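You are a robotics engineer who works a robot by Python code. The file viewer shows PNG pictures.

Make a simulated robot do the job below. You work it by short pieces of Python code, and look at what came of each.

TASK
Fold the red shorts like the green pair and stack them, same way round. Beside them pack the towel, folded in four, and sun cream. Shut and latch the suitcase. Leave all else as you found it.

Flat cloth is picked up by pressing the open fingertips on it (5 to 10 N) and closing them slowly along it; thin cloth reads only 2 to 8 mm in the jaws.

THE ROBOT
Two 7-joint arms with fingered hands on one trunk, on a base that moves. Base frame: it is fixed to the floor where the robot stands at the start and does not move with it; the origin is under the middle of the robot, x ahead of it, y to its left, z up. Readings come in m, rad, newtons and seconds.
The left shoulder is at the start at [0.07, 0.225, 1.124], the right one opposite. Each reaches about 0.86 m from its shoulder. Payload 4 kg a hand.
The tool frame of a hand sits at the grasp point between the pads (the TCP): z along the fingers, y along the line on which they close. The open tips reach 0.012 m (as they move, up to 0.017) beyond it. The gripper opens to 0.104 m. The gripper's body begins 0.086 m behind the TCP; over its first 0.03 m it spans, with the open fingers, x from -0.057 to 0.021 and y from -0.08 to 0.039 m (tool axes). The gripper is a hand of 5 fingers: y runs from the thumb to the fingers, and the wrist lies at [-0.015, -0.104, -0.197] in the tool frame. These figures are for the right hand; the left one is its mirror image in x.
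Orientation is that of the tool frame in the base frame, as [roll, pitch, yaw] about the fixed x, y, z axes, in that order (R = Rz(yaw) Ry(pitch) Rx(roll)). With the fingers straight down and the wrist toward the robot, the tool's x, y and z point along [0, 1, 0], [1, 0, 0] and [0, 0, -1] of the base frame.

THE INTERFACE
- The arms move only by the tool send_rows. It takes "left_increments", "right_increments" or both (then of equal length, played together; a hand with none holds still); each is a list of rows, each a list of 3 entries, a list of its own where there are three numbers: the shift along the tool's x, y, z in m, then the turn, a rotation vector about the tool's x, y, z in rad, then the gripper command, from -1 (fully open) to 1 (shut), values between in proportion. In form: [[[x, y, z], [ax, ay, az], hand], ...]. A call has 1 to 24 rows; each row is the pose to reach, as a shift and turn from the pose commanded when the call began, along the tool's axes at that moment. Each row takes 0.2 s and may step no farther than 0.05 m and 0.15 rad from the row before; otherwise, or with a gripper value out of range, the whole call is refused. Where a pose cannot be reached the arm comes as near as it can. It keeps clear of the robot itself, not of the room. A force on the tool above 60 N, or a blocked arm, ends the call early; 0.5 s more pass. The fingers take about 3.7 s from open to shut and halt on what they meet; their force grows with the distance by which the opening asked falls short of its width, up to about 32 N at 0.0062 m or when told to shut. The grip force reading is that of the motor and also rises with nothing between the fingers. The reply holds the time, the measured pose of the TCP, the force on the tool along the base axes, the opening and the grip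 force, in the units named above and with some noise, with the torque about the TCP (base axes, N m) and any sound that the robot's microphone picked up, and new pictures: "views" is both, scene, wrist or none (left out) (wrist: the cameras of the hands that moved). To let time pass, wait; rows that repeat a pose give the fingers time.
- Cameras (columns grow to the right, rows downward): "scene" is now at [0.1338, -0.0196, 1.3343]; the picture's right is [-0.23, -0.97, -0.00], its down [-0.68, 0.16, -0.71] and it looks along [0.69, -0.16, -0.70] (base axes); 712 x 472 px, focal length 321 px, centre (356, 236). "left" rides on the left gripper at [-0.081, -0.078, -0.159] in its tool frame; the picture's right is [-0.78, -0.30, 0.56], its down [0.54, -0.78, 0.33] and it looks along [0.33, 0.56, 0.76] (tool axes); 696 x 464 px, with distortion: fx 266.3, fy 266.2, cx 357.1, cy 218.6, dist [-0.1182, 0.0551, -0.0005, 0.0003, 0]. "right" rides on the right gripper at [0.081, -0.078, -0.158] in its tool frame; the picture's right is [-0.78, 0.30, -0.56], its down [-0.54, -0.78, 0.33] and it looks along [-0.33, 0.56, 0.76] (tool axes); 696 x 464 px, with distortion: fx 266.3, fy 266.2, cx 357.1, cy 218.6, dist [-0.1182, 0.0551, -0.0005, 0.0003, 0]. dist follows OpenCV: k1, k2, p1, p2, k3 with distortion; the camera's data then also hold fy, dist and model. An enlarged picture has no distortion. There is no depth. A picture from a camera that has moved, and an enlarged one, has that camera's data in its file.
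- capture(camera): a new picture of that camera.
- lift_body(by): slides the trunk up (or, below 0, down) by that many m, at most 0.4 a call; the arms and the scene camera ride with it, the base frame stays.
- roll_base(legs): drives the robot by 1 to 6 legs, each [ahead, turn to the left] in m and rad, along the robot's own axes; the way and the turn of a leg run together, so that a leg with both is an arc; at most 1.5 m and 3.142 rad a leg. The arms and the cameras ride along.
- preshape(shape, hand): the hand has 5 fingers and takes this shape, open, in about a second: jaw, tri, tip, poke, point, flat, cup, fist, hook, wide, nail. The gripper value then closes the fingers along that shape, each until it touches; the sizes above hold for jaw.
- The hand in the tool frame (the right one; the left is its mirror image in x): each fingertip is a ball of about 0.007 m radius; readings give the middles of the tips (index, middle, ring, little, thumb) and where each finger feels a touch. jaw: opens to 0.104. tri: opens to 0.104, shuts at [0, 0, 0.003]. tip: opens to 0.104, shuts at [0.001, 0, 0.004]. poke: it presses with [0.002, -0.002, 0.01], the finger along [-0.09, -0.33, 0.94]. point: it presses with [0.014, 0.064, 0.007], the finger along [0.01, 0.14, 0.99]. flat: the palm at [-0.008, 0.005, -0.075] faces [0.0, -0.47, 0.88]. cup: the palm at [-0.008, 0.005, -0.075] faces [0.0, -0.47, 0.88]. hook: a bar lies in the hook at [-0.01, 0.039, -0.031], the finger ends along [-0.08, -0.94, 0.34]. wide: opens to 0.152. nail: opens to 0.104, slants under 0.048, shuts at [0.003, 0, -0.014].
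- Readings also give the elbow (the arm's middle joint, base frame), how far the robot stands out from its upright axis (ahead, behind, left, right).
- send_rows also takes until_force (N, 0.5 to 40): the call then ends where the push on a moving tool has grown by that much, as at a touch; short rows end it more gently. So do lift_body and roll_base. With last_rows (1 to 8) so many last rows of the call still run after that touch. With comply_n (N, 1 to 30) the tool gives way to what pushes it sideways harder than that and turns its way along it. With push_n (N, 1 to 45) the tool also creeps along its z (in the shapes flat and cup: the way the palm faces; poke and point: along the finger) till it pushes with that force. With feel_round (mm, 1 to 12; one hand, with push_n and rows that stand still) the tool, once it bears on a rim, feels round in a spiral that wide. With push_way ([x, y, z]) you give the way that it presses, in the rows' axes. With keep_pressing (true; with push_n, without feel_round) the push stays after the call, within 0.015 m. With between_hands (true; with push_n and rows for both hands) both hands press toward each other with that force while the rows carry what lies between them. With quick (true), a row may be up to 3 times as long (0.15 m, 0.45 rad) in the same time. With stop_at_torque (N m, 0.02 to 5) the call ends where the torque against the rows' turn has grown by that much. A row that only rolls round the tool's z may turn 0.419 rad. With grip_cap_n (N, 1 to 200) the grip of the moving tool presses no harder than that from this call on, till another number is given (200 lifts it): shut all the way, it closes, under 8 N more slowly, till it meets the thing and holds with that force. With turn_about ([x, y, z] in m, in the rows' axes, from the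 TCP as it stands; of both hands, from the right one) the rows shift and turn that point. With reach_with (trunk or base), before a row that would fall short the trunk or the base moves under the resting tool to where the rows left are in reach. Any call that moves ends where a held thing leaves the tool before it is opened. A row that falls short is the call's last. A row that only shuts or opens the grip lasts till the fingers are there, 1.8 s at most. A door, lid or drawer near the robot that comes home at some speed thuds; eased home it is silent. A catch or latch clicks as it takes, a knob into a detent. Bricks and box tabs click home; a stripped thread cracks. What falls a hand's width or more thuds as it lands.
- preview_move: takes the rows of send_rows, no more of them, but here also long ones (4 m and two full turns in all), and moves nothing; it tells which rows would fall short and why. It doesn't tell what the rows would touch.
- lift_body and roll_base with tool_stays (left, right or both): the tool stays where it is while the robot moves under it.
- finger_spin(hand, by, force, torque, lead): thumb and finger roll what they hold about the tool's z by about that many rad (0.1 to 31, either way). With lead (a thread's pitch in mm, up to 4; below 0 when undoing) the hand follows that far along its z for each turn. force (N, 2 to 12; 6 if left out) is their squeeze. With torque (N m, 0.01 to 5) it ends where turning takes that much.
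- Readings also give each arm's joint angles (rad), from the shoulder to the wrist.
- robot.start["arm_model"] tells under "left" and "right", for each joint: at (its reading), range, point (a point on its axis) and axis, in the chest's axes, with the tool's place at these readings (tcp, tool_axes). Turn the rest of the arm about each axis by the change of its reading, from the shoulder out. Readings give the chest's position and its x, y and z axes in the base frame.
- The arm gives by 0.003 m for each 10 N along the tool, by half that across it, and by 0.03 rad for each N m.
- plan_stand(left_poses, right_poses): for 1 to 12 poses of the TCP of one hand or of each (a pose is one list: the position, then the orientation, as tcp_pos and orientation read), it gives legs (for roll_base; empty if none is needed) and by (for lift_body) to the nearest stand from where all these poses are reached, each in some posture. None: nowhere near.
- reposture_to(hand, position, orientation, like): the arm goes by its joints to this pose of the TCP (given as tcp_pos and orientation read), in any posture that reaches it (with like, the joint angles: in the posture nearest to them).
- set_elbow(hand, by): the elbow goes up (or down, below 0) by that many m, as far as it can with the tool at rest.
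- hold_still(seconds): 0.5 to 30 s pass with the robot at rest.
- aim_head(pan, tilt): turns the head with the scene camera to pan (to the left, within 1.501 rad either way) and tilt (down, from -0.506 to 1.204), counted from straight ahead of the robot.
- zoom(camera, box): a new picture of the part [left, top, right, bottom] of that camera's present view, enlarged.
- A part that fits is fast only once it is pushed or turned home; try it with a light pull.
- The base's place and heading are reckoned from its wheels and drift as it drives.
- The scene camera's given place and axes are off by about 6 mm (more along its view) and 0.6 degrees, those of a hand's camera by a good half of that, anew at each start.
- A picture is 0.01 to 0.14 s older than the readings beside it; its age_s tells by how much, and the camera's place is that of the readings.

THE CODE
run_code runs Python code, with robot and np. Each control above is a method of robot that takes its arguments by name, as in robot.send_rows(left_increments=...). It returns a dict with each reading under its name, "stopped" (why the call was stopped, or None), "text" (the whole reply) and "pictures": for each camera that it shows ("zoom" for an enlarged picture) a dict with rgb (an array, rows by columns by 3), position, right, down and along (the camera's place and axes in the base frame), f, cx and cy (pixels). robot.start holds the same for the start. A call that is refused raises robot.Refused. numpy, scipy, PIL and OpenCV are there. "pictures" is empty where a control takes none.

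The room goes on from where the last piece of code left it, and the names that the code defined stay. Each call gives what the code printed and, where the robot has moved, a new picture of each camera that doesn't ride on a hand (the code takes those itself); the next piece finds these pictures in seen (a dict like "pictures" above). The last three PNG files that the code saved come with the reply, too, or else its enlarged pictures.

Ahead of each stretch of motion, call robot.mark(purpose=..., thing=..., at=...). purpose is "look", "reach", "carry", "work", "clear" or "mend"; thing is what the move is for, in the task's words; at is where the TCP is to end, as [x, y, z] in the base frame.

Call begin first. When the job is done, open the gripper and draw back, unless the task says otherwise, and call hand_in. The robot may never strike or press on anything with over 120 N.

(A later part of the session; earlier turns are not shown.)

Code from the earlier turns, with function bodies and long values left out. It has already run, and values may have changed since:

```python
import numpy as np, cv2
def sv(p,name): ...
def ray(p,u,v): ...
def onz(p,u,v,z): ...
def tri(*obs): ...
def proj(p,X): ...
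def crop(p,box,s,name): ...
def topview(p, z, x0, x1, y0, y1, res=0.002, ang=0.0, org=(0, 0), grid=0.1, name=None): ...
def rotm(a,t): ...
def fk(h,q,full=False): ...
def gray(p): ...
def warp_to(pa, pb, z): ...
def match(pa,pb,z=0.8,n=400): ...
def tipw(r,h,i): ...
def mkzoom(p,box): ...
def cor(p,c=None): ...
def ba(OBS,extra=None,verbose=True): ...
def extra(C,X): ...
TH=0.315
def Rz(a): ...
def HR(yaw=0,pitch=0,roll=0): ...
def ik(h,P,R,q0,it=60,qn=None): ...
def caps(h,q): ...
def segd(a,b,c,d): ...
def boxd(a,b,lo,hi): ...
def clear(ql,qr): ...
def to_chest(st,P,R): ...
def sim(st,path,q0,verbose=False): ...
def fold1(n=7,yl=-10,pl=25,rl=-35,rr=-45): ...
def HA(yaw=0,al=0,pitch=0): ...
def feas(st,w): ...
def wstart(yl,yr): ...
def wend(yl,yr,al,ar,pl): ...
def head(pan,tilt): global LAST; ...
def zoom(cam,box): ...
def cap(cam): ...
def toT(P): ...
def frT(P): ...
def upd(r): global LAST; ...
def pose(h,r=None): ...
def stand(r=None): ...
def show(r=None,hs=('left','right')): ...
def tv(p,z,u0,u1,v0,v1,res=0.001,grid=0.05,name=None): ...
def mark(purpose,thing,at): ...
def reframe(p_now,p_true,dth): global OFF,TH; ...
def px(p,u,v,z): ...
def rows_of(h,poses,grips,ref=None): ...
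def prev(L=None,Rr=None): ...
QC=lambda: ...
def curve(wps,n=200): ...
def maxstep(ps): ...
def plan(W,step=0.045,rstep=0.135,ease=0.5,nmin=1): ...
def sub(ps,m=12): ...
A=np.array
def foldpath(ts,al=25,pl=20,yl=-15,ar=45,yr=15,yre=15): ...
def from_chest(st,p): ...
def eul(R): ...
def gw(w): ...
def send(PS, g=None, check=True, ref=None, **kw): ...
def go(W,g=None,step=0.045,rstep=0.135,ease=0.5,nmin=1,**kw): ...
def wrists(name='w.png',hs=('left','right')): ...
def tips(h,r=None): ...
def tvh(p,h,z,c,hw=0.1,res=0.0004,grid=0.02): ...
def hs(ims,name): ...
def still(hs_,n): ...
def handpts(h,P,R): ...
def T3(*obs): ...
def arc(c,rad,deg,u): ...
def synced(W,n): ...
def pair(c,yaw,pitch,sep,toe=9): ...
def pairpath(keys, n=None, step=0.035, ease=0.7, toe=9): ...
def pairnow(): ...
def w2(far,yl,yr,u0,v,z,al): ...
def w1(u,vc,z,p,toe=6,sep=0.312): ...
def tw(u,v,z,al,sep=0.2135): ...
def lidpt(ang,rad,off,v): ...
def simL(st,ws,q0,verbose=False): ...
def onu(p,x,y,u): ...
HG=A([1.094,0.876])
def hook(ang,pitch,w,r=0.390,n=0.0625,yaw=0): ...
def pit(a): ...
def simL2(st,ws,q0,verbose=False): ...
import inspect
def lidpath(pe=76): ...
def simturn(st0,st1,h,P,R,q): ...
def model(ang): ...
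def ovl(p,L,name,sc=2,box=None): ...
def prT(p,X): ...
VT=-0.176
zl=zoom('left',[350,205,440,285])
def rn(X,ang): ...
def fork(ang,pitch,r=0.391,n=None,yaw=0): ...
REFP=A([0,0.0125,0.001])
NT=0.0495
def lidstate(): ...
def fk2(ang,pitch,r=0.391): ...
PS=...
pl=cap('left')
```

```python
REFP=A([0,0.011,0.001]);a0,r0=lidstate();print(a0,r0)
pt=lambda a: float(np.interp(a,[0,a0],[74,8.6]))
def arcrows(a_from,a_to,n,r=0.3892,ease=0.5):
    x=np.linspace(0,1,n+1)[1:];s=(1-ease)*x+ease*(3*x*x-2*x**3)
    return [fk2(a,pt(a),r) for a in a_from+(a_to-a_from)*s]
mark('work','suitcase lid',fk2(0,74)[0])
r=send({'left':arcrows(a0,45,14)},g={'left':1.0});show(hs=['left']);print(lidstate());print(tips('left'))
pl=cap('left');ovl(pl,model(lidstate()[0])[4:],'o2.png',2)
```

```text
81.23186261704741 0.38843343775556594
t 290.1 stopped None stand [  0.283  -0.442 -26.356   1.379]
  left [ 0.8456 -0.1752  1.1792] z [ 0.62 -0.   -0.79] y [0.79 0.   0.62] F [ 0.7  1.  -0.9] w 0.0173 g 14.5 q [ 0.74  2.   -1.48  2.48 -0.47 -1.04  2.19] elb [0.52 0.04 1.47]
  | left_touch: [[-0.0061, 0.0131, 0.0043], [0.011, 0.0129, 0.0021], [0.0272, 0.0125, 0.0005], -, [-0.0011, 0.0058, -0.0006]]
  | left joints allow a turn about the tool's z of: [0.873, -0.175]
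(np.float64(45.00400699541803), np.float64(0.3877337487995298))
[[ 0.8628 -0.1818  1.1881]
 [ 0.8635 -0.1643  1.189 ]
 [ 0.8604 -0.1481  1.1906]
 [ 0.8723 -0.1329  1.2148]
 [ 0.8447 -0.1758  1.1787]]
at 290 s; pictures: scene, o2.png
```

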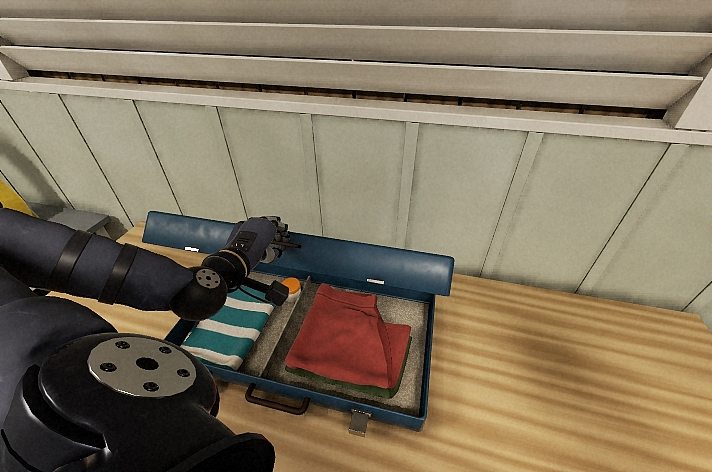

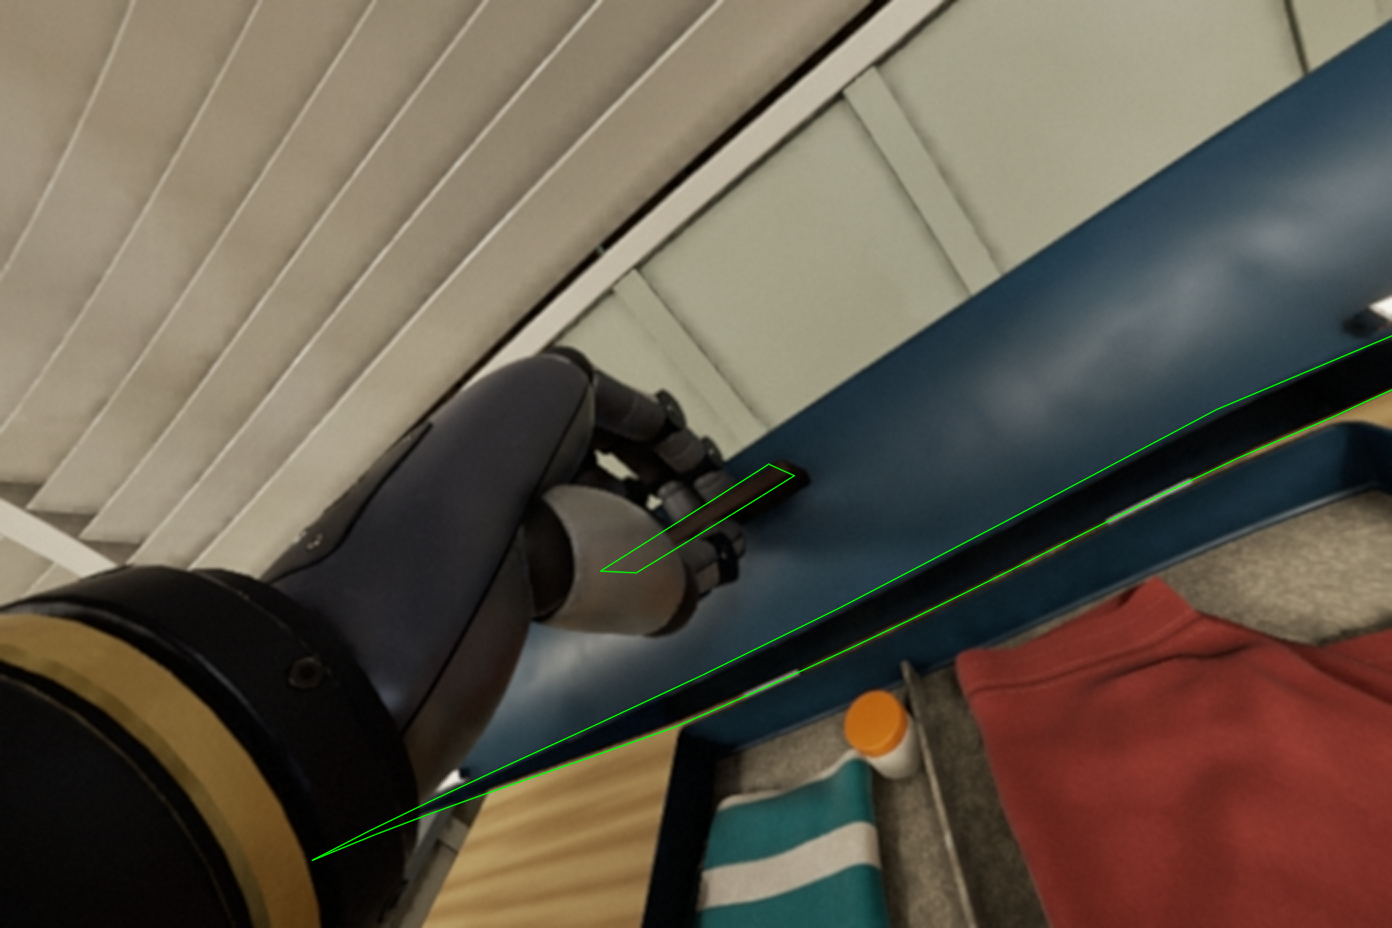

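```python
r=send({'left':arcrows(45,4,16,r=0.389,ease=0.7)},g={'left':1.0})
if r is not None:
    show(hs=['left']);print(lidstate());print(tips('left'))
pl=cap('left');ovl(pl,model(lidstate()[0]),'o2.png',2)
```

```text
t 293.8 stopped None stand [  0.283  -0.442 -26.356   1.38 ]
  left [ 0.7046 -0.1752  0.943 ] z [ 0.94  0.   -0.33] y [0.33 0.   0.94] F [ 1.2  3.2 -0.5] w 0.0161 g 13.7 q [-0.2   0.97 -1.34  1.56 -1.47 -2.01  2.54] elb [ 0.53 -0.02  1.18]
  | left_touch: [[-0.0053, 0.013, 0.0052], [0.0107, 0.0132, 0.0034], [0.0273, 0.013, 0.002], -, [-0.0011, 0.0045, -0.0011]]
  | left joints allow a turn about the tool's z of: [4.363, -0.698]
(np.float64(4.0774604754090955), np.float64(0.38934084555587023))
[[ 0.7143 -0.1817  0.9598]
 [ 0.7136 -0.1651  0.9597]
 [ 0.7105 -0.1478  0.9592]
 [ 0.7077 -0.1328  0.9874]
 [ 0.7053 -0.1766  0.9419]]
at 294 s; pictures: scene, o2.png
```

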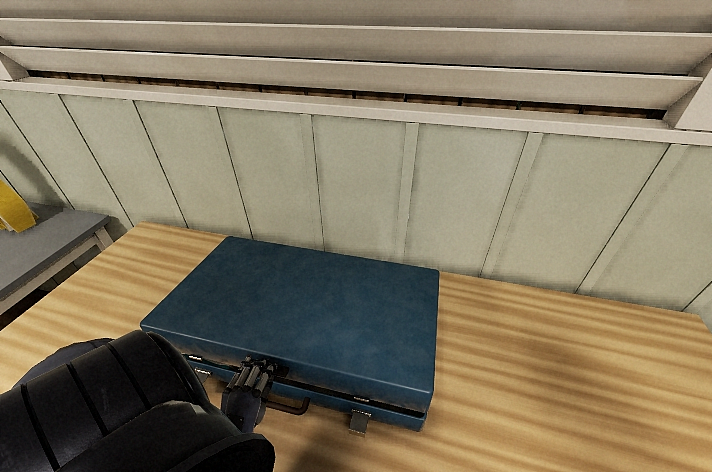

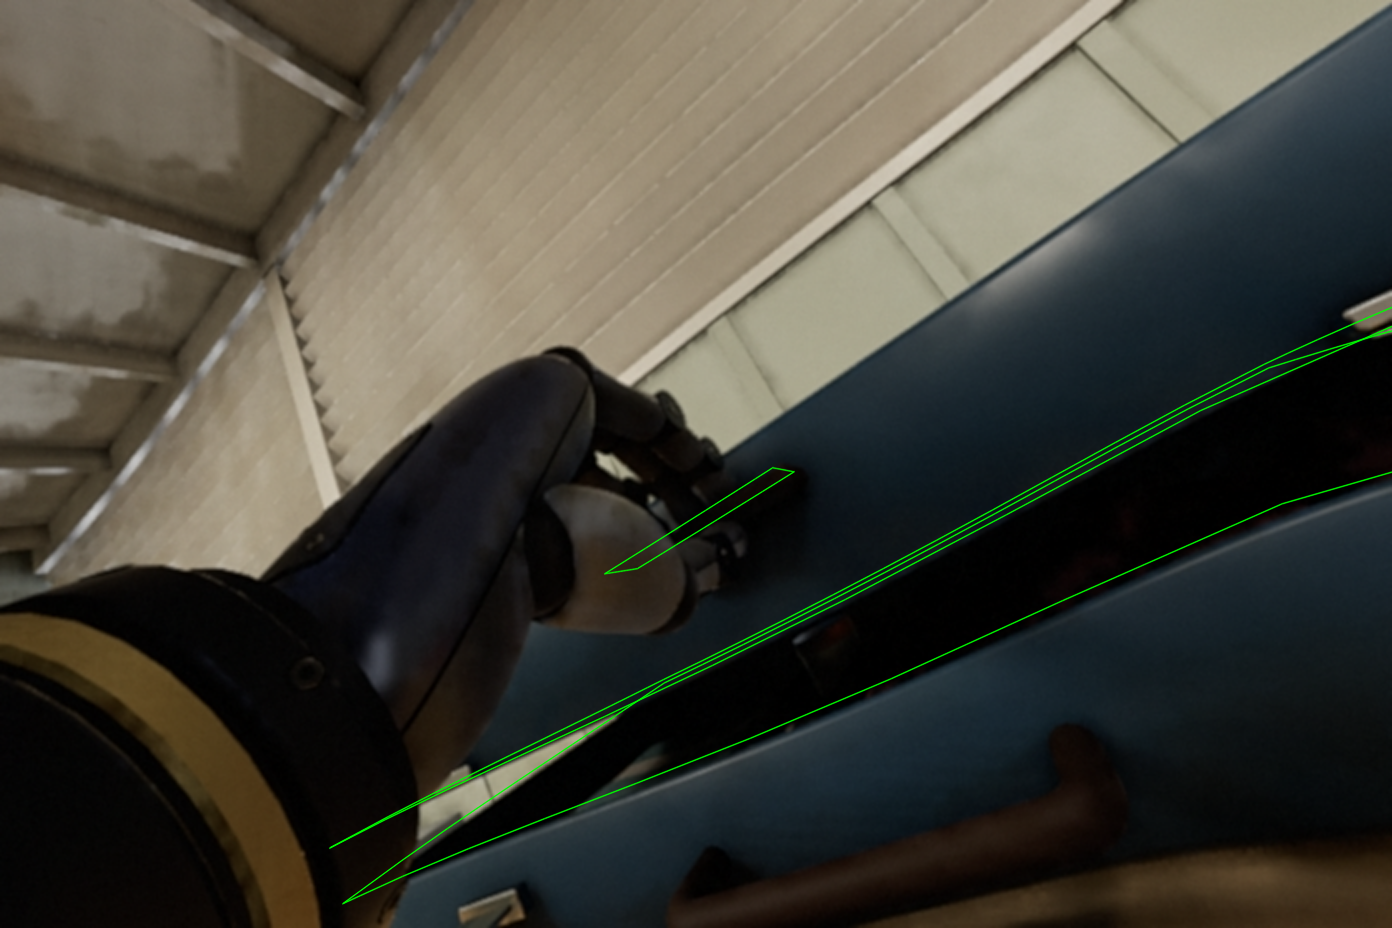

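```python
PS=[fk2(a,70.5,0.389) for a in np.arange(3.3,-1.9,-0.7)]
r=send({'left':PS},g={'left':1.0},until_force=7)
if r is not None:
    show(hs=['left']);print(lidstate());print(tips('left'))
pl=cap('left');ovl(pl,model(0)[:1],'o2.png',2)
z1=zoom('scene',[310,370,440,450]);sv(z1,'z1.png')
```

```text
STOPPED stopped in row 8 (left hand): the force on the tool changed by as much as was asked; the commanded pose now lies on the row's line, as far along as the tool got
t 296.3 stopped stopped in row 8 (left hand): the force on the tool changed by as much as was asked; the commanded pose now lies on the row's line, as far along as the tool got stand [  0.283  -0.442 -26.356   1.379]
  left [ 0.6987 -0.1755  0.9103] z [ 0.95  0.   -0.32] y [0.32 0.01 0.95] F [-1.7  3.6  0.4] w 0.0147 g 14.0 q [-0.36  0.83 -1.05  1.4  -1.61 -1.87  2.61] elb [ 0.48 -0.03  1.16]
  | left_touch: [[-0.0065, 0.0136, 0.0044], [0.0111, 0.0147, 0.0047], [0.0285, 0.0135, 0.0014], -, [-0.0013, 0.0051, -0.0005]]
  | left joints allow a turn about the tool's z of: [5.236, -0.524]
  | stopped in row 8 (left hand): the force on the tool changed by as much as was asked; the commanded pose now lies on the row's line, as far along as the tool got
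(np.float64(-0.7509905447906048), np.float64(0.3902091636468982))
[[ 0.7083 -0.1807  0.9278]
 [ 0.7091 -0.1643  0.9277]
 [ 0.7055 -0.1473  0.9281]
 [ 0.7015 -0.133   0.9545]
 [ 0.6989 -0.1765  0.91  ]]
at 296 s; pictures: scene, o2.png, z1.png
```

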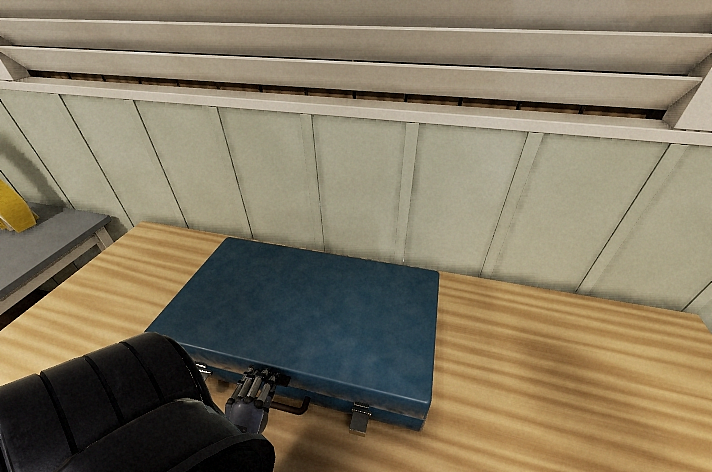

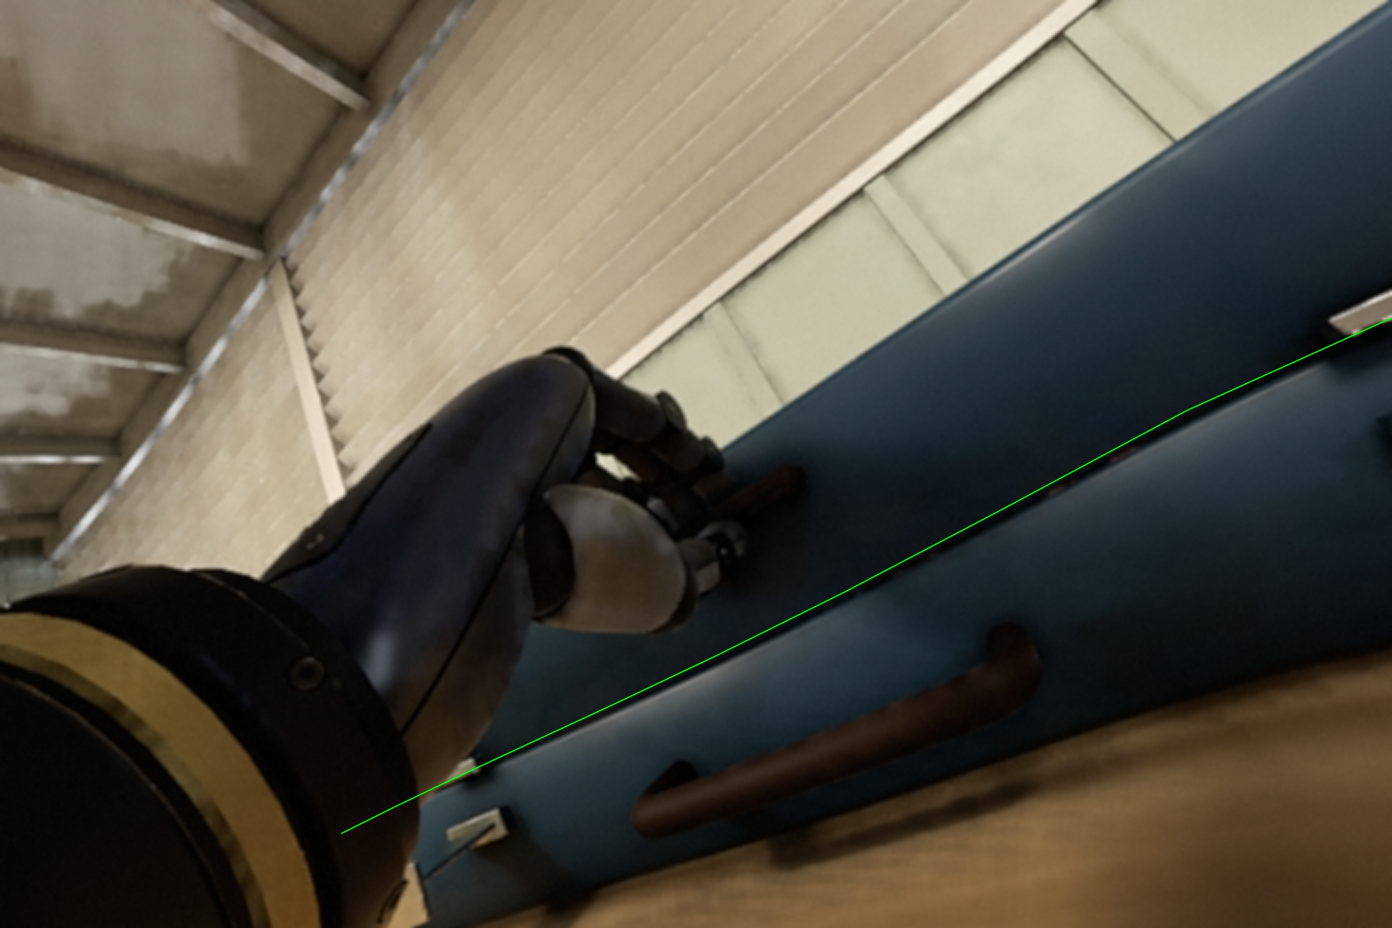

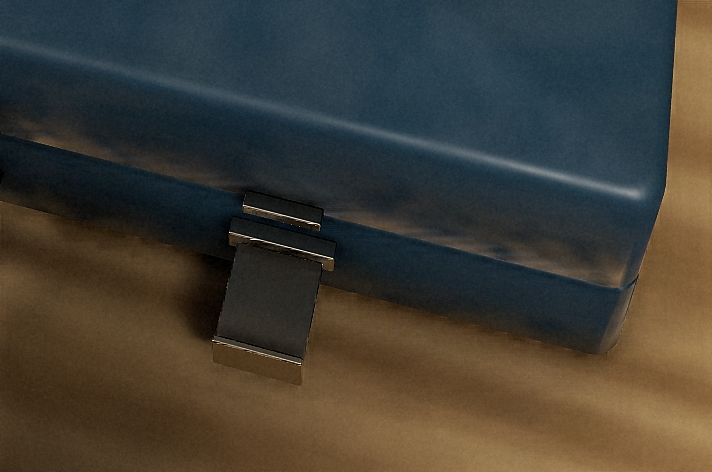

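```python
za=zoom('left',[190,365,290,464]);sv(za,'za.png')
zb=zoom('left',[500,130,696,270]);sv(zb,'zb.png')
pr=cap('right');sv(pr,'pr.png')
```

```text
at 296 s; pictures: za.png, zb.png, pr.png
```

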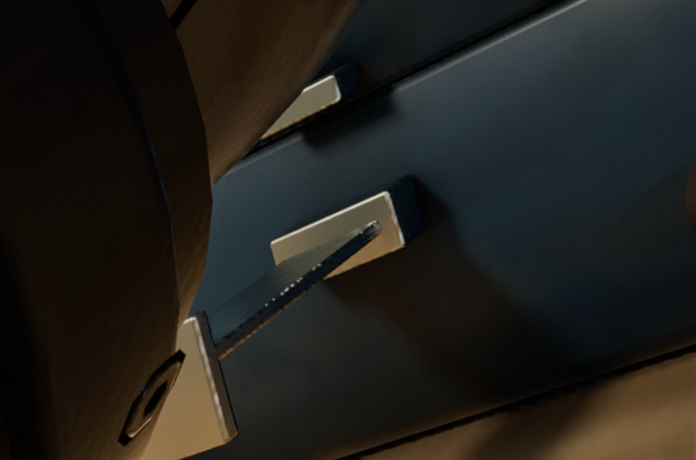

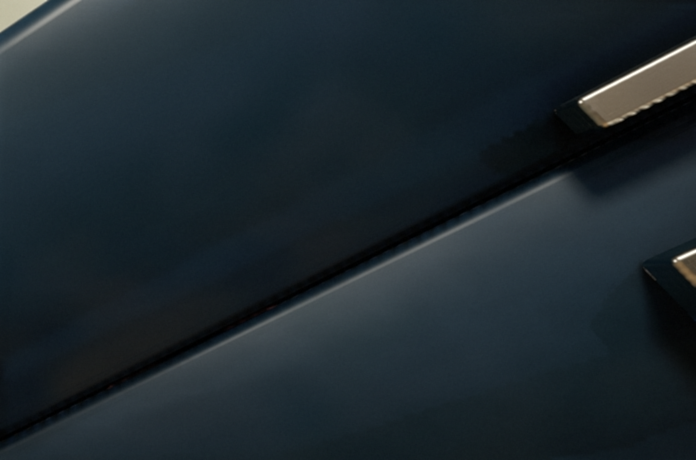

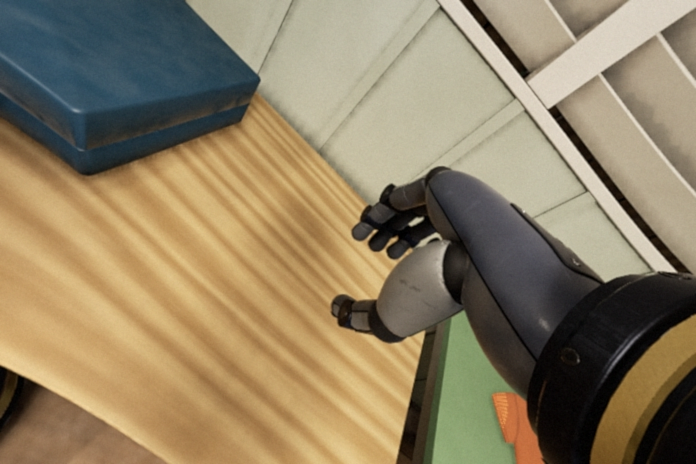

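```python
z3=zoom('scene',[180,345,240,395]);sv(z3,'z3.png')
z4=zoom('scene',[335,395,385,445]);sv(z4,'z4.png')
# thumb shape at opening 0.088 from the earlier hand-camera pixels (camera is fixed in the tool frame)
P,R=pose('left')
def tool_on_x(p,x,y,x0=0.0):
    o,d=ray(cor(p),x,y);o=R.T@(toT(o)-P);d=R.T@(d@Rz(TH));return o+d*(x0-o[0])/d[0]
for n_,(x,y) in dict(tip=(790,688),ip=(762,680),mid=(728,678),mcp=(685,668),bulb=(610,590),base=(545,555),tipend=(803,692)).items():
    print(n_,np.round(tool_on_x(pl,x/2,y/2,0.0),4),np.round(tool_on_x(pl,x/2,y/2,-0.005),4))
print(robot.start['arm_model']['left'].keys() if hasattr(robot.start['arm_model']['left'],'keys') else '')
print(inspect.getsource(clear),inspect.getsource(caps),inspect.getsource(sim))
```

```text
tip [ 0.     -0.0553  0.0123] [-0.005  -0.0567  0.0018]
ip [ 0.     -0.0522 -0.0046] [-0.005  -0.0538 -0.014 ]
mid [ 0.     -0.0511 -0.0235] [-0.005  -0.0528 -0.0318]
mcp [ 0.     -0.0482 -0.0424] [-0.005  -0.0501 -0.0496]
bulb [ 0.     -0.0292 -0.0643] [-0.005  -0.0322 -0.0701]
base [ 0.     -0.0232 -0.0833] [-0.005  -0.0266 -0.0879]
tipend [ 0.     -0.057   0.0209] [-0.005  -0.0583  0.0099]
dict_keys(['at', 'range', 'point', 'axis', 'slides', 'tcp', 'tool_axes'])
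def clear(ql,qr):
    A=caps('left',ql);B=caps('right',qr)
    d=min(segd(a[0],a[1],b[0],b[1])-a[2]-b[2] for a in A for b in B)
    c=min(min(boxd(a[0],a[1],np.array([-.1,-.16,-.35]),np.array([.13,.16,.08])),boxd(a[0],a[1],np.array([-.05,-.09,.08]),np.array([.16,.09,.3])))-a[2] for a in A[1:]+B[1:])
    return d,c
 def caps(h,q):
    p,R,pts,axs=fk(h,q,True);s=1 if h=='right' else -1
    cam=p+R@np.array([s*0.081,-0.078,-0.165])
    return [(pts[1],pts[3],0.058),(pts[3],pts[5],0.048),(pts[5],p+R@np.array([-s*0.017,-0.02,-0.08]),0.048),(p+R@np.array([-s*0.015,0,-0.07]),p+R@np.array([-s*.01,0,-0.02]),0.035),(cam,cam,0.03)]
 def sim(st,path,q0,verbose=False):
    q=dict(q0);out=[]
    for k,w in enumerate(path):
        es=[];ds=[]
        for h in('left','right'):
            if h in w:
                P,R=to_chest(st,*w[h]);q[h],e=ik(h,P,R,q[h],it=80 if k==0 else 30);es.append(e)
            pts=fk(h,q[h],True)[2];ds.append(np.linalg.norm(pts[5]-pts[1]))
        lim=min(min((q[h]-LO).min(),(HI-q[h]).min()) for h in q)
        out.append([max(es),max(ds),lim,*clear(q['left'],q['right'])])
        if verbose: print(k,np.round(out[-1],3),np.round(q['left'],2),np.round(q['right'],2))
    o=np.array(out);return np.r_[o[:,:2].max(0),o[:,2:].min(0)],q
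at 296 s; pictures: z3.png, z4.png
```

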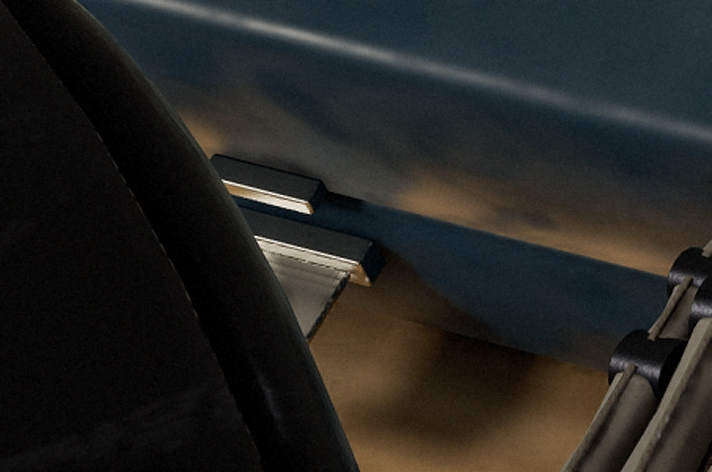

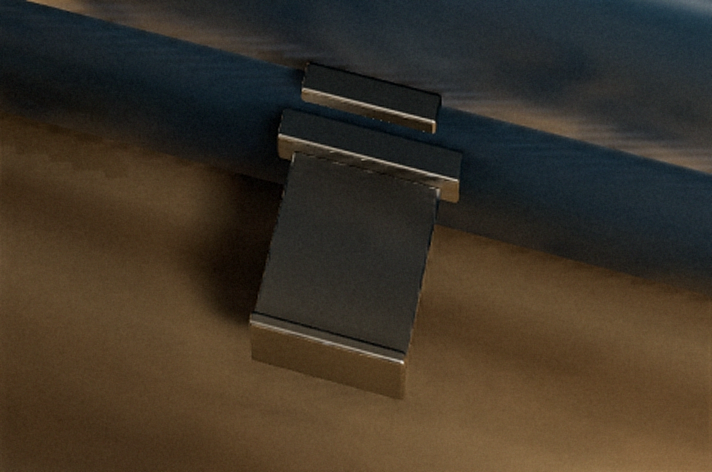

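```python
def onv(p,x,y,v):
    o,d=ray(cor(p),x,y);o=toT(o);d=d@Rz(TH);return o+d*(v-o[1])/d[1]
for n_,a,b in (('block top',(389,191),(360,262)),('block bot',(404,246),(371,286)),('catch top',(333,76),(307,200)),('catch bot',(341,100),(313,214)),('root',(379,226),(350,272)),('block back top',(410,174),(375,241)),('catch back top',(353,62),(323,180))):
    print(n_,*T3((zl if False else za,*a),(z3,*b)))
X,_=T3((za,379,226),(z3,350,272));vR=X[1]
for n_,a in (('plate top front',(194,316)),('plate top rear',(205,312)),('plate bot front',(228,442)),('plate bot rear',(238,433)),('junction top',(214,345)),('junction bot',(219,360)),('root top',(376,220)),('root bot',(381,232))):
    print(n_,onv(za,*a,vR))
print('right latch')
zz=T3((za,389,191),(z3,360,262))[0][2]
print('block top front corners',px(z4,279,134,zz),px(z4,458,179,zz))
zr=X[2]+0.0015
print('root',px(z4,295,153,zr),px(z4,439,190,zr))
print('end',px(z4,251,320,zr+0.003),px(z4,405,361,zr+0.003))
print('table near the latch (case bottom edge)',onv(za,500,410,0.0))
```

```text
block top [0.7133 0.0096 0.849 ] [0.0002 0.0002]
block bot [0.7127 0.0096 0.8377] [0.0002 0.0002]
catch top [0.7138 0.0162 0.8763] [0.0004 0.0004]
catch bot [0.7133 0.0158 0.8708] [0.0002 0.0002]
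root [0.7122 0.014  0.8436] [0.0006 0.0006]
block back top [0.7191 0.0089 0.8494] [0.0004 0.0004]
catch back top [0.7192 0.0153 0.8768] [0.0007 0.0007]
plate top front [0.6712 0.014  0.8513]
plate top rear [0.6732 0.014  0.8507]
plate bot front [0.6713 0.014  0.8293]
plate bot rear [0.6733 0.014  0.8294]
junction top [0.6732 0.014  0.8448]
junction bot [0.6734 0.014  0.842 ]
root top [0.7112 0.014  0.8451]
root bot [0.7115 0.014  0.8424]
right latch
block top front corners [ 0.7116 -0.349   0.849 ] [ 0.7116 -0.3923  0.849 ]
root [ 0.7099 -0.3533  0.8451] [ 0.7097 -0.3882  0.8451]
end [ 0.6715 -0.3526  0.8481] [ 0.6714 -0.3884  0.8481]
table near the latch (case bottom edge) [0.7148 0.     0.8013]
at 296 s; pictures: none, as the robot has not moved
```

```python
CP={'right':A([0.7105,-0.3705,0.8436]),'left':A([0.7115,0.032,0.8436])}
TIPS=A([[0.006,0.059,0.003],[-0.011,0.059,0.004],[-0.028,0.06,0],[-0.043,0.057,-0.019],[0,-0.06,0.002]])
def LR(h,yaw,pitch,roll):
    s=1 if h=='right' else -1
    return HA(s*yaw,0,pitch)@Rz(np.radians(-s*roll))
def thumbpose(h,du,dz,R,dv=0,lat=None):
    X=CP[lat or h]+[du,dv,dz];return X-R@TIPS[4],R
TP=[(-0.075,-0.012),(-0.055,-0.024),(-0.039,-0.0255),(-0.0385,-0.015),(-0.038,-0.0026),(-0.034,0.008),(-0.028,0.0174),(-0.020,0.025),(-0.009,0.029)]
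def handclear(h,P,R):
    s=A([1 if h=='right' else -1,1,1])
    f=[P+R@(t*s) for t in TIPS[:4]]
    def dl(X):
        d=A([max(0.727-X[0],0),max(X[2]-0.922,0)]);return np.linalg.norm(d)-0.008-0.007
    def dt(X,r): 
        d=A([max(0.528-X[0],0),max(X[2]-0.801,0)]);return np.linalg.norm(d)-r
    w=P+R@(A([-0.015,-0.104,-0.197])*s);fl=P+R@(A([-0.016,-0.06,-0.125])*s);c=P+R@(A([0.081,-0.078,-0.165])*s)
    return min(dl(x) for x in f),min(dt(w,0.047),dt(fl,0.043),dt((w+fl)/2,0.043)),dt(c,0.028)
R=LR('right',20,70,15);print('check roll: little finger side up?',R@A([-1,0,0]))
st=A(stand());q0=QC()
res=[]
for cz in (1.38,1.28,1.18):
  s2=st.copy();s2[3]=cz
  for yaw in (10,20,30,40,50):
    for pitch in (64,70):
      for roll in (0,15,30):
        R=LR('right',yaw,pitch,roll);W=[thumbpose('right',a,b,R) for a,b in TP]
        hc=np.min([handclear('right',*w) for w in W],0)
        Pr,Rr=pose('right');C=curve([(Pr+[0,0,cz-1.38],Rr),W[0]])
        path=[{'right':C(k),'left':pose('left')} for k in np.linspace(0.2,1,5)]+[{'right':W[i],'left':pose('left')} for i in (2,5,8)]
        m,q=sim(s2,path,q0)
        res.append((cz,yaw,pitch,roll,*hc,*m))
        if m[0]<0.003 and hc[0]>0 and hc[1]>0.008: print(cz,yaw,pitch,roll,np.round(hc,3),np.round(m,3),np.round(q['right'],2))
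```

```text
check roll: little finger side up? [ 0.4135 -0.8774  0.2432]
1.38 10 70 15 [0.004 0.014 0.025] [ 0.     0.628  0.119  0.011 -0.048] [ 0.28 -0.17 -1.61  0.88 -2.04 -1.    2.21]
1.38 10 70 30 [0.01  0.02  0.018] [ 0.     0.62   0.172  0.025 -0.04 ] [ 0.33 -0.14 -1.65  0.95 -2.06 -0.87  2.02]
1.38 20 64 30 [0.006 0.034 0.03 ] [ 0.     0.6    0.181  0.056 -0.014] [ 0.41 -0.06 -1.66  1.08 -2.09 -0.65  2.13]
1.38 20 70 15 [0.008 0.014 0.028] [ 0.     0.622  0.181  0.042 -0.037] [ 0.35 -0.11 -1.65  0.94 -2.15 -0.91  2.37]
1.38 20 70 30 [0.017 0.017 0.02 ] [ 0.     0.615  0.181  0.057 -0.02 ] [ 0.41 -0.08 -1.71  0.98 -2.18 -0.8   2.21]
1.38 30 64 30 [0.015 0.03  0.027] [ 0.     0.6    0.158  0.075 -0.048] [ 0.02 -0.18 -0.85  1.07 -0.84  0.61  0.22]
1.38 30 70 30 [0.026 0.01  0.017] [ 0.     0.615  0.123  0.075 -0.048] [ 0.01 -0.2  -0.79  0.98 -0.77  0.78  0.07]
1.38 40 64 15 [0.005 0.023 0.036] [ 0.     0.608  0.181  0.094 -0.048] [ 0.12 -0.14 -0.92  1.01 -0.63  0.68  0.36]
1.38 40 64 30 [0.025 0.03  0.022] [ 0.     0.605  0.181  0.078 -0.048] [ 0.2  -0.09 -1.06  1.02 -0.65  0.66  0.27]
1.38 40 70 30 [0.035 0.009 0.009] [ 0.     0.62   0.181  0.077 -0.048] [ 0.18 -0.13 -0.99  0.93 -0.62  0.83  0.15]
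1.38 50 64 15 [0.011 0.023 0.031] [ 0.     0.617  0.181  0.092 -0.024] [ 0.32 -0.08 -1.19  0.93 -0.37  0.74  0.37]
1.38 50 64 30 [0.036 0.03  0.015] [0.    0.615 0.181 0.077 0.003] [ 0.42 -0.05 -1.34  0.94 -0.36  0.75  0.24]
1.38 50 70 30 [ 0.044  0.009 -0.001] [ 0.     0.629  0.181  0.077 -0.009] [ 0.38 -0.09 -1.26  0.83 -0.37  0.92  0.16]
1.28 10 70 15 [0.004 0.014 0.025] [ 0.     0.547  0.109  0.01  -0.035] [ 0.32 -0.04 -1.56  1.38 -1.79 -0.82  1.8 ]
1.28 10 70 30 [0.01  0.02  0.018] [ 0.     0.539  0.109  0.025 -0.023] [ 0.36 -0.01 -1.58  1.42 -1.75 -0.68  1.58]
1.28 20 64 30 [0.006 0.034 0.03 ] [ 0.     0.519  0.109  0.056 -0.017] [ 0.33  0.04 -1.43  1.5  -1.78 -0.34  1.63]
1.28 20 70 15 [0.008 0.014 0.028] [ 0.     0.539  0.109  0.042 -0.028] [ 0.34  0.03 -1.51  1.42 -1.96 -0.64  2.01]
1.28 20 70 30 [0.017 0.017 0.02 ] [ 0.     0.533  0.109  0.057 -0.013] [ 0.39  0.05 -1.54  1.45 -1.98 -0.5   1.85]
1.28 30 64 30 [0.015 0.03  0.027] [ 0.     0.519  0.109  0.075 -0.048] [ 0.06 -0.05 -1.01  1.5  -1.13  0.3   0.71]
1.28 30 70 30 [0.026 0.01  0.017] [ 0.     0.532  0.109  0.075 -0.048] [-0.02 -0.09 -0.9   1.44 -1.    0.48  0.45]
1.28 40 64 15 [0.005 0.023 0.036] [ 0.     0.527  0.109  0.094 -0.048] [ 0.15 -0.01 -1.04  1.45 -0.8   0.35  0.71]
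1.28 40 64 30 [0.025 0.03  0.022] [ 0.     0.525  0.109  0.078 -0.026] [ 0.3   0.05 -1.21  1.46 -0.73  0.33  0.57]
1.28 40 70 30 [0.035 0.009 0.009] [ 0.     0.538  0.109  0.077 -0.041] [ 0.19  0.01 -1.08  1.4  -0.75  0.51  0.45]
1.28 50 64 15 [0.011 0.023 0.031] [0.    0.537 0.109 0.092 0.004] [ 0.39  0.07 -1.26  1.39 -0.41  0.41  0.58]
1.28 50 64 30 [0.036 0.03  0.015] [0.    0.537 0.109 0.077 0.039] [ 0.54  0.09 -1.42  1.39 -0.34  0.44  0.42]
1.28 50 70 30 [ 0.044  0.009 -0.001] [0.    0.549 0.109 0.077 0.019] [ 0.44  0.07 -1.31  1.33 -0.4   0.59  0.36]
1.18 10 70 15 [0.004 0.014 0.025] [ 0.     0.472  0.021  0.01  -0.04 ] [ 0.43 -0.02 -1.57  1.7  -1.39 -0.83  1.39]
1.18 10 70 30 [0.01  0.02  0.018] [ 0.     0.464  0.021  0.025 -0.032] [ 0.49  0.   -1.59  1.73 -1.26 -0.71  1.12]
1.18 20 64 30 [0.006 0.034 0.03 ] [ 0.     0.447  0.021  0.056 -0.03 ] [ 0.54  0.05 -1.53  1.79 -0.96 -0.5   0.97]
1.18 20 70 15 [0.008 0.014 0.028] [ 0.     0.463  0.021  0.042 -0.03 ] [ 0.36  0.05 -1.43  1.74 -1.48 -0.51  1.48]
1.18 20 70 30 [0.017 0.017 0.02 ] [ 0.     0.457  0.021  0.057 -0.03 ] [ 0.4   0.06 -1.43  1.76 -1.32 -0.37  1.16]
1.18 30 64 30 [0.015 0.03  0.027] [ 0.     0.446  0.021  0.075 -0.024] [ 0.58  0.1  -1.49  1.79 -0.92 -0.27  1.01]
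1.18 30 70 30 [0.026 0.01  0.017] [ 0.     0.457  0.021  0.075 -0.048] [ 0.26  0.05 -1.21  1.75 -1.34  0.04  1.12]
1.18 40 64 15 [0.005 0.023 0.036] [ 0.     0.454  0.021  0.094 -0.01 ] [ 0.44  0.1  -1.3   1.75 -0.77 -0.05  0.98]
1.18 40 64 30 [0.025 0.03  0.022] [ 0.     0.453  0.021  0.078 -0.002] [ 0.6   0.13 -1.42  1.75 -0.58 -0.01  0.73]
1.18 40 70 30 [0.035 0.009 0.009] [ 0.     0.464  0.021  0.077 -0.004] [ 0.42  0.11 -1.27  1.72 -0.76  0.17  0.72]
1.18 50 64 15 [0.011 0.023 0.031] [0.    0.466 0.021 0.092 0.013] [ 0.59  0.14 -1.36  1.69 -0.34  0.12  0.72]
1.18 50 64 30 [0.036 0.03  0.015] [0.    0.466 0.021 0.077 0.024] [ 0.75  0.15 -1.5   1.68 -0.21  0.17  0.51]
1.18 50 70 30 [ 0.044  0.009 -0.001] [0.    0.477 0.021 0.077 0.023] [ 0.61  0.15 -1.39  1.65 -0.34  0.31  0.5 ]
at 296 s; pictures: none, as the robot has not moved
```

```python
for lat,yaws in (('right',(10,20,30,40)),('left',(-35,-25,-15,-5))):
 for cz in (1.38,1.28):
  s2=st.copy();s2[3]=cz
  for yaw in yaws:
    for pitch in (62,66,70):
      for roll in ((15,30) if lat=='right' else (-30,-15,0)):
        R=LR('left',yaw,pitch,roll);W=[thumbpose('left',a,b,R,lat=lat) for a,b in TP]
        hc=np.min([handclear('left',*w) for w in W],0)
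        if hc[0]<0.002 or hc[1]<0.008: continue
        Pl,Rl=pose('left');C=curve([(Pl+[-0.05,0,0],Rl),W[0]])
        path=[C(k) for k in np.linspace(0,1,6)]+[W[i] for i in (2,5,8)]
        m,q=simL2(s2,path,q0['left'])
        if m[0]<0.003: print(lat,cz,yaw,pitch,roll,np.round(hc,3),np.round(m,3),np.round(q,2))
```

```text
right 1.38 10 70 15 [0.004 0.014 0.025] [ 0.     0.533  0.107 -0.03 ] [-0.29  0.61 -0.89  1.57 -1.96 -1.36  2.11]
right 1.38 10 70 30 [0.01  0.02  0.018] [ 0.     0.525  0.107 -0.03 ] [-0.26  0.67 -0.95  1.6  -1.97 -1.25  1.9 ]
right 1.38 20 62 30 [0.002 0.04  0.033] [ 0.     0.517  0.107 -0.03 ] [-0.22  0.83 -1.02  1.71 -1.89 -1.09  1.97]
right 1.38 20 66 30 [0.01  0.028 0.026] [ 0.     0.517  0.107 -0.03 ] [-0.22  0.81 -1.02  1.66 -1.97 -1.16  2.  ]
right 1.38 20 70 15 [0.008 0.014 0.028] [ 0.     0.533  0.107 -0.03 ] [-0.25  0.72 -0.98  1.57 -2.   -1.33  2.23]
right 1.38 20 70 30 [0.017 0.017 0.02 ] [ 0.     0.526  0.107 -0.03 ] [-0.21  0.78 -1.03  1.6  -2.04 -1.22  2.03]
right 1.38 30 62 30 [0.012 0.037 0.031] [ 0.     0.517  0.107 -0.02 ] [-0.14  0.92 -1.11  1.69 -2.   -1.06  2.13]
right 1.38 30 66 15 [0.003 0.017 0.035] [ 0.     0.521  0.107 -0.03 ] [-0.18  0.85 -1.07  1.61 -2.   -1.24  2.32]
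right 1.38 30 66 30 [0.019 0.023 0.024] [ 0.     0.519  0.107 -0.02 ] [-0.14  0.89 -1.12  1.63 -2.07 -1.13  2.15]
right 1.38 30 70 30 [0.026 0.01  0.017] [ 0.     0.529  0.107 -0.02 ] [-0.14  0.86 -1.12  1.57 -2.13 -1.21  2.17]
right 1.38 40 62 30 [0.022 0.037 0.026] [0.    0.519 0.107 0.012] [-0.04  0.99 -1.22  1.65 -2.13 -1.04  2.29]
right 1.38 40 66 15 [0.008 0.016 0.032] [ 0.     0.527  0.107 -0.002] [-0.08  0.93 -1.18  1.57 -2.09 -1.23  2.47]
right 1.38 40 66 30 [0.028 0.023 0.017] [0.    0.523 0.107 0.012] [-0.04  0.97 -1.23  1.6  -2.18 -1.13  2.3 ]
right 1.38 40 70 30 [0.035 0.009 0.009] [0.    0.535 0.107 0.012] [-0.04  0.93 -1.24  1.54 -2.23 -1.22  2.32]
right 1.28 10 70 15 [0.004 0.014 0.025] [ 0.     0.434  0.038 -0.03 ] [-0.38  0.78 -0.84  1.99 -1.84 -1.3   1.86]
right 1.28 10 70 30 [0.01  0.02  0.018] [ 0.     0.426  0.038 -0.03 ] [-0.35  0.85 -0.89  2.02 -1.83 -1.19  1.65]
right 1.28 20 62 30 [0.002 0.04  0.033] [ 0.     0.42   0.038 -0.03 ] [-0.3   1.03 -0.93  2.1  -1.71 -1.05  1.74]
right 1.28 20 66 30 [0.01  0.028 0.026] [ 0.     0.42   0.038 -0.03 ] [-0.3   1.   -0.94  2.06 -1.81 -1.09  1.78]
right 1.28 20 70 15 [0.008 0.014 0.028] [ 0.     0.433  0.038 -0.03 ] [-0.34  0.92 -0.9   1.98 -1.88 -1.25  2.  ]
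right 1.28 20 70 30 [0.017 0.017 0.02 ] [ 0.     0.426  0.038 -0.03 ] [-0.31  0.97 -0.94  2.01 -1.9  -1.14  1.81]
right 1.28 30 62 30 [0.012 0.037 0.031] [ 0.     0.42   0.038 -0.02 ] [-0.25  1.13 -0.98  2.08 -1.83 -0.98  1.93]
right 1.28 30 66 15 [0.003 0.017 0.035] [ 0.     0.423  0.038 -0.03 ] [-0.29  1.06 -0.96  2.02 -1.87 -1.16  2.13]
right 1.28 30 66 30 [0.019 0.023 0.024] [ 0.     0.421  0.038 -0.02 ] [-0.25  1.11 -0.99  2.03 -1.92 -1.04  1.96]
right 1.28 30 70 30 [0.026 0.01  0.017] [ 0.     0.43   0.038 -0.02 ] [-0.25  1.08 -1.    1.99 -2.   -1.1   1.99]
right 1.28 40 62 30 [0.022 0.037 0.026] [0.    0.422 0.038 0.012] [-0.17  1.22 -1.04  2.04 -2.   -0.93  2.14]
right 1.28 40 66 15 [0.008 0.016 0.032] [ 0.     0.429  0.038 -0.002] [-0.21  1.15 -1.03  1.98 -1.98 -1.12  2.31]
right 1.28 40 66 30 [0.028 0.023 0.017] [0.    0.425 0.038 0.012] [-0.17  1.19 -1.06  1.99 -2.07 -1.01  2.17]
right 1.28 40 70 30 [0.035 0.009 0.009] [0.    0.437 0.038 0.012] [-0.17  1.16 -1.07  1.95 -2.13 -1.08  2.18]
left 1.38 -35 62 -15 [0.008 0.025 0.071] [0.    0.548 0.059 0.057] [-0.8   0.6  -0.01  1.46 -1.33 -1.42  2.76]
left 1.38 -35 66 -15 [0.014 0.013 0.06 ] [0.    0.56  0.023 0.057] [-0.76  0.56 -0.01  1.41 -1.41 -1.46  2.8 ]
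left 1.28 -35 62 -30 [0.029 0.024 0.089] [0.    0.453 0.036 0.057] [-0.99  0.42  0.36  1.88 -1.24 -1.27  2.64]
left 1.28 -35 62 -15 [0.008 0.025 0.071] [0.    0.457 0.038 0.057] [-1.09  0.64  0.23  1.86 -1.23 -1.41  2.58]
left 1.28 -35 66 -30 [0.034 0.011 0.08 ] [0.    0.465 0.034 0.057] [-0.96  0.4   0.34  1.83 -1.32 -1.31  2.7 ]
left 1.28 -35 66 -15 [0.014 0.013 0.06 ] [0.    0.468 0.038 0.057] [-1.05  0.6   0.21  1.82 -1.33 -1.43  2.61]
left 1.28 -25 66 -15 [0.006 0.017 0.06 ] [0.    0.48  0.021 0.057] [-1.13  0.66  0.21  1.77 -1.42 -1.37  2.78]
at 296 s; pictures: none, as the robot has not moved
```

```python
def latchpath(h,R,lat=None):
    ax=R@A([0,-0.15,1.0]);ax/=np.linalg.norm(ax);hz=A([ax[0],ax[1],0]);hz/=np.linalg.norm(hz)
    dv=0.004*hz[1]/hz[0]
    P0=thumbpose(h,-0.039,-0.0255,R,dv,lat)[0]
    W=[(P0-0.055*hz+[0,0,0.016],R),(P0-0.022*hz+[0,0,0.002],R),(P0,R)]
    return W+[thumbpose(h,a,b,R,dv,lat) for a,b in TP[3:]]
for yaw,pitch,roll in ((20,66,25),(30,64,25),(40,64,25),(50,64,25)):
    R=LR('right',yaw,pitch,roll);W=latchpath('right',R)
    C=curve([pose('right'),(A([0.63,-0.62,1.0]),LR('right',(15+yaw)/2+5,45,roll/2)),W[0]])
    print('R',yaw,pitch,roll,np.round(np.min([handclear('right',*w) for w in W],0),3));prev(Rr=[C(k) for k in np.linspace(0.15,1,8)]+W[1:])
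for yaw,pitch,roll in ((-15,68,-10),(-25,66,-15),(-35,64,-15),(-30,64,-25)):
    R=LR('left',yaw,pitch,roll);W=latchpath('left',R)
    Pl,Rl=pose('left');C=curve([(Pl+[-0.04,0,0.005],Rl),W[0]])
    print('L',yaw,pitch,roll,np.round(np.min([handclear('left',*w) for w in W],0),3));prev(L=[C(k) for k in np.linspace(0,1,6)]+W[1:])
```

```text
R 20 66 25 [0.006 0.026 0.029]
every row is in reach
right fingertips at the last pose, as now bent (base frame): [[0.796, -0.058, 0.943], [0.809, -0.068, 0.949], [0.818, -0.079, 0.958], [0.821, -0.094, 0.97], [0.8, -0.094, 0.898]]
R 30 64 25 [0.01  0.028 0.031]
every row is in reach
right fingertips at the last pose, as now bent (base frame): [[0.788, -0.057, 0.941], [0.802, -0.064, 0.948], [0.813, -0.073, 0.956], [0.819, -0.087, 0.969], [0.797, -0.093, 0.898]]
R 40 64 25 [0.018 0.027 0.026]
every row is in reach
right fingertips at the last pose, as now bent (base frame): [[0.779, -0.058, 0.941], [0.794, -0.063, 0.948], [0.806, -0.07, 0.956], [0.814, -0.083, 0.969], [0.794, -0.092, 0.898]]
R 50 64 25 [0.027 0.027 0.02 ]
every row is in reach
right fingertips at the last pose, as now bent (base frame): [[0.77, -0.062, 0.941], [0.785, -0.064, 0.948], [0.798, -0.068, 0.956], [0.809, -0.079, 0.969], [0.79, -0.092, 0.898]]
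L -15 68 -10 [0.001 0.014 0.048]
left hand would fall short: row 5, 6, 7, 8, 9, 10, 11, 12, 13, 14 (row 5: joint 7 at its end (1 is at the shoulder); short by 0.012 m and 0.017 rad; another posture of the arm reaches the last pose; with reach_with the robot looks for a place from which the rows are in reach)
left fingertips at the last pose, as now bent (base frame): [[0.677, 0.287, 0.945], [0.666, 0.301, 0.944], [0.652, 0.311, 0.942], [0.64, 0.324, 0.966], [0.667, 0.282, 0.929]]
L -25 66 -15 [0.006 0.017 0.06 ]
left hand would fall short: row 6, 7, 8, 9, 10 (row 6: joint 7 at its end (1 is at the shoulder); short by 0.01 m and 0.035 rad; another posture of the arm reaches the last pose; with reach_with the robot looks for a place from which the rows are in reach)
left fingertips at the last pose, as now bent (base frame): [[0.669, 0.297, 0.943], [0.656, 0.308, 0.94], [0.64, 0.315, 0.937], [0.624, 0.327, 0.96], [0.66, 0.289, 0.927]]
L -35 64 -15 [0.011 0.019 0.066]
every row is in reach
left fingertips at the last pose, as now bent (base frame): [[0.663, 0.302, 0.942], [0.649, 0.31, 0.939], [0.632, 0.314, 0.937], [0.615, 0.323, 0.96], [0.656, 0.292, 0.926]]
L -30 64 -25 [0.019 0.021 0.078]
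left hand would fall short: row 6, 7, 8, 9, 10 (row 6: joint 7 at its end (1 is at the shoulder); short by 0.034 m and 0.122 rad; another posture of the arm reaches the last pose; with reach_with the robot looks for a place from which the rows are in reach)
left fingertips at the last pose, as now bent (base frame): [[0.656, 0.308, 0.939], [0.641, 0.316, 0.934], [0.625, 0.319, 0.928], [0.605, 0.331, 0.948], [0.65, 0.296, 0.923]]
at 296 s; pictures: scene
```

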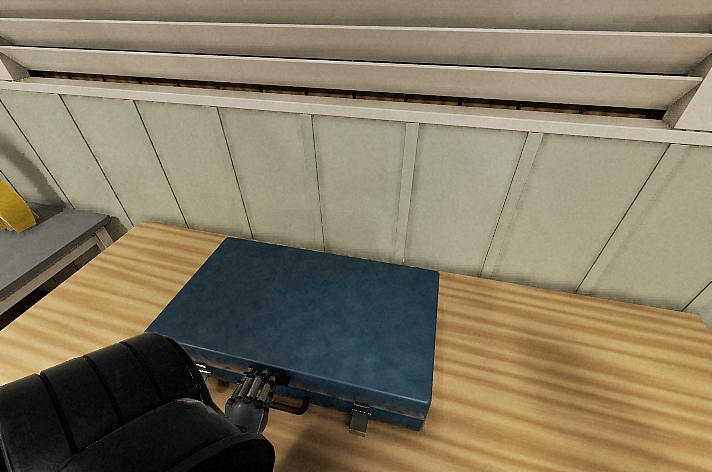

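```python
RR=LR('right',30,64,25);WR=latchpath('right',RR)
mark('reach','right latch of the suitcase',WR[2][0])
r=go({'right':[(A([0.625,-0.62,1.0]),LR('right',27,45,12)),WR[0]]},g={'right':-1.0},step=0.045)
show();print(tips('right'))
pr=cap('right');sv(pr,'pr.png');z4=zoom('scene',[300,370,440,470]);sv(z4,'z4.png')
```

```text
t 300.1 stopped None stand [  0.283  -0.442 -26.356   1.379]
  left [ 0.6984 -0.1754  0.9101] z [ 0.94 -0.   -0.33] y [ 0.33 -0.    0.94] F [-0.9  3.8  1.2] w 0.0145 g 14.0 q [-0.37  0.83 -1.05  1.4  -1.61 -1.87  2.6 ] elb [ 0.49 -0.03  1.16]
  right [ 0.6289 -0.3587  0.8844] z [ 0.78  0.45 -0.44] y [0.13 0.56 0.82] F [ 0.8 -1.8  0. ] w 0.0966 g 0.1 q [-0.08  0.02 -0.96  1.16 -0.48  0.66 -0.02] elb [ 0.24 -0.65  1.05]
  | left_touch: [[-0.0066, 0.0141, 0.0045], [0.0107, 0.0159, 0.0058], [0.0275, 0.0138, 0.0011], -, [-0.0009, 0.0047, -0.0023]]
  | right joints allow a turn about the tool's z of: [0.524, -1.92]
[[ 0.6351 -0.321   0.9284]
 [ 0.6456 -0.3315  0.9351]
 [ 0.6552 -0.3433  0.9435]
 [ 0.6484 -0.3647  0.9549]
 [ 0.6217 -0.392   0.8351]]
at 301 s; pictures: scene, pr.png, z4.png
```

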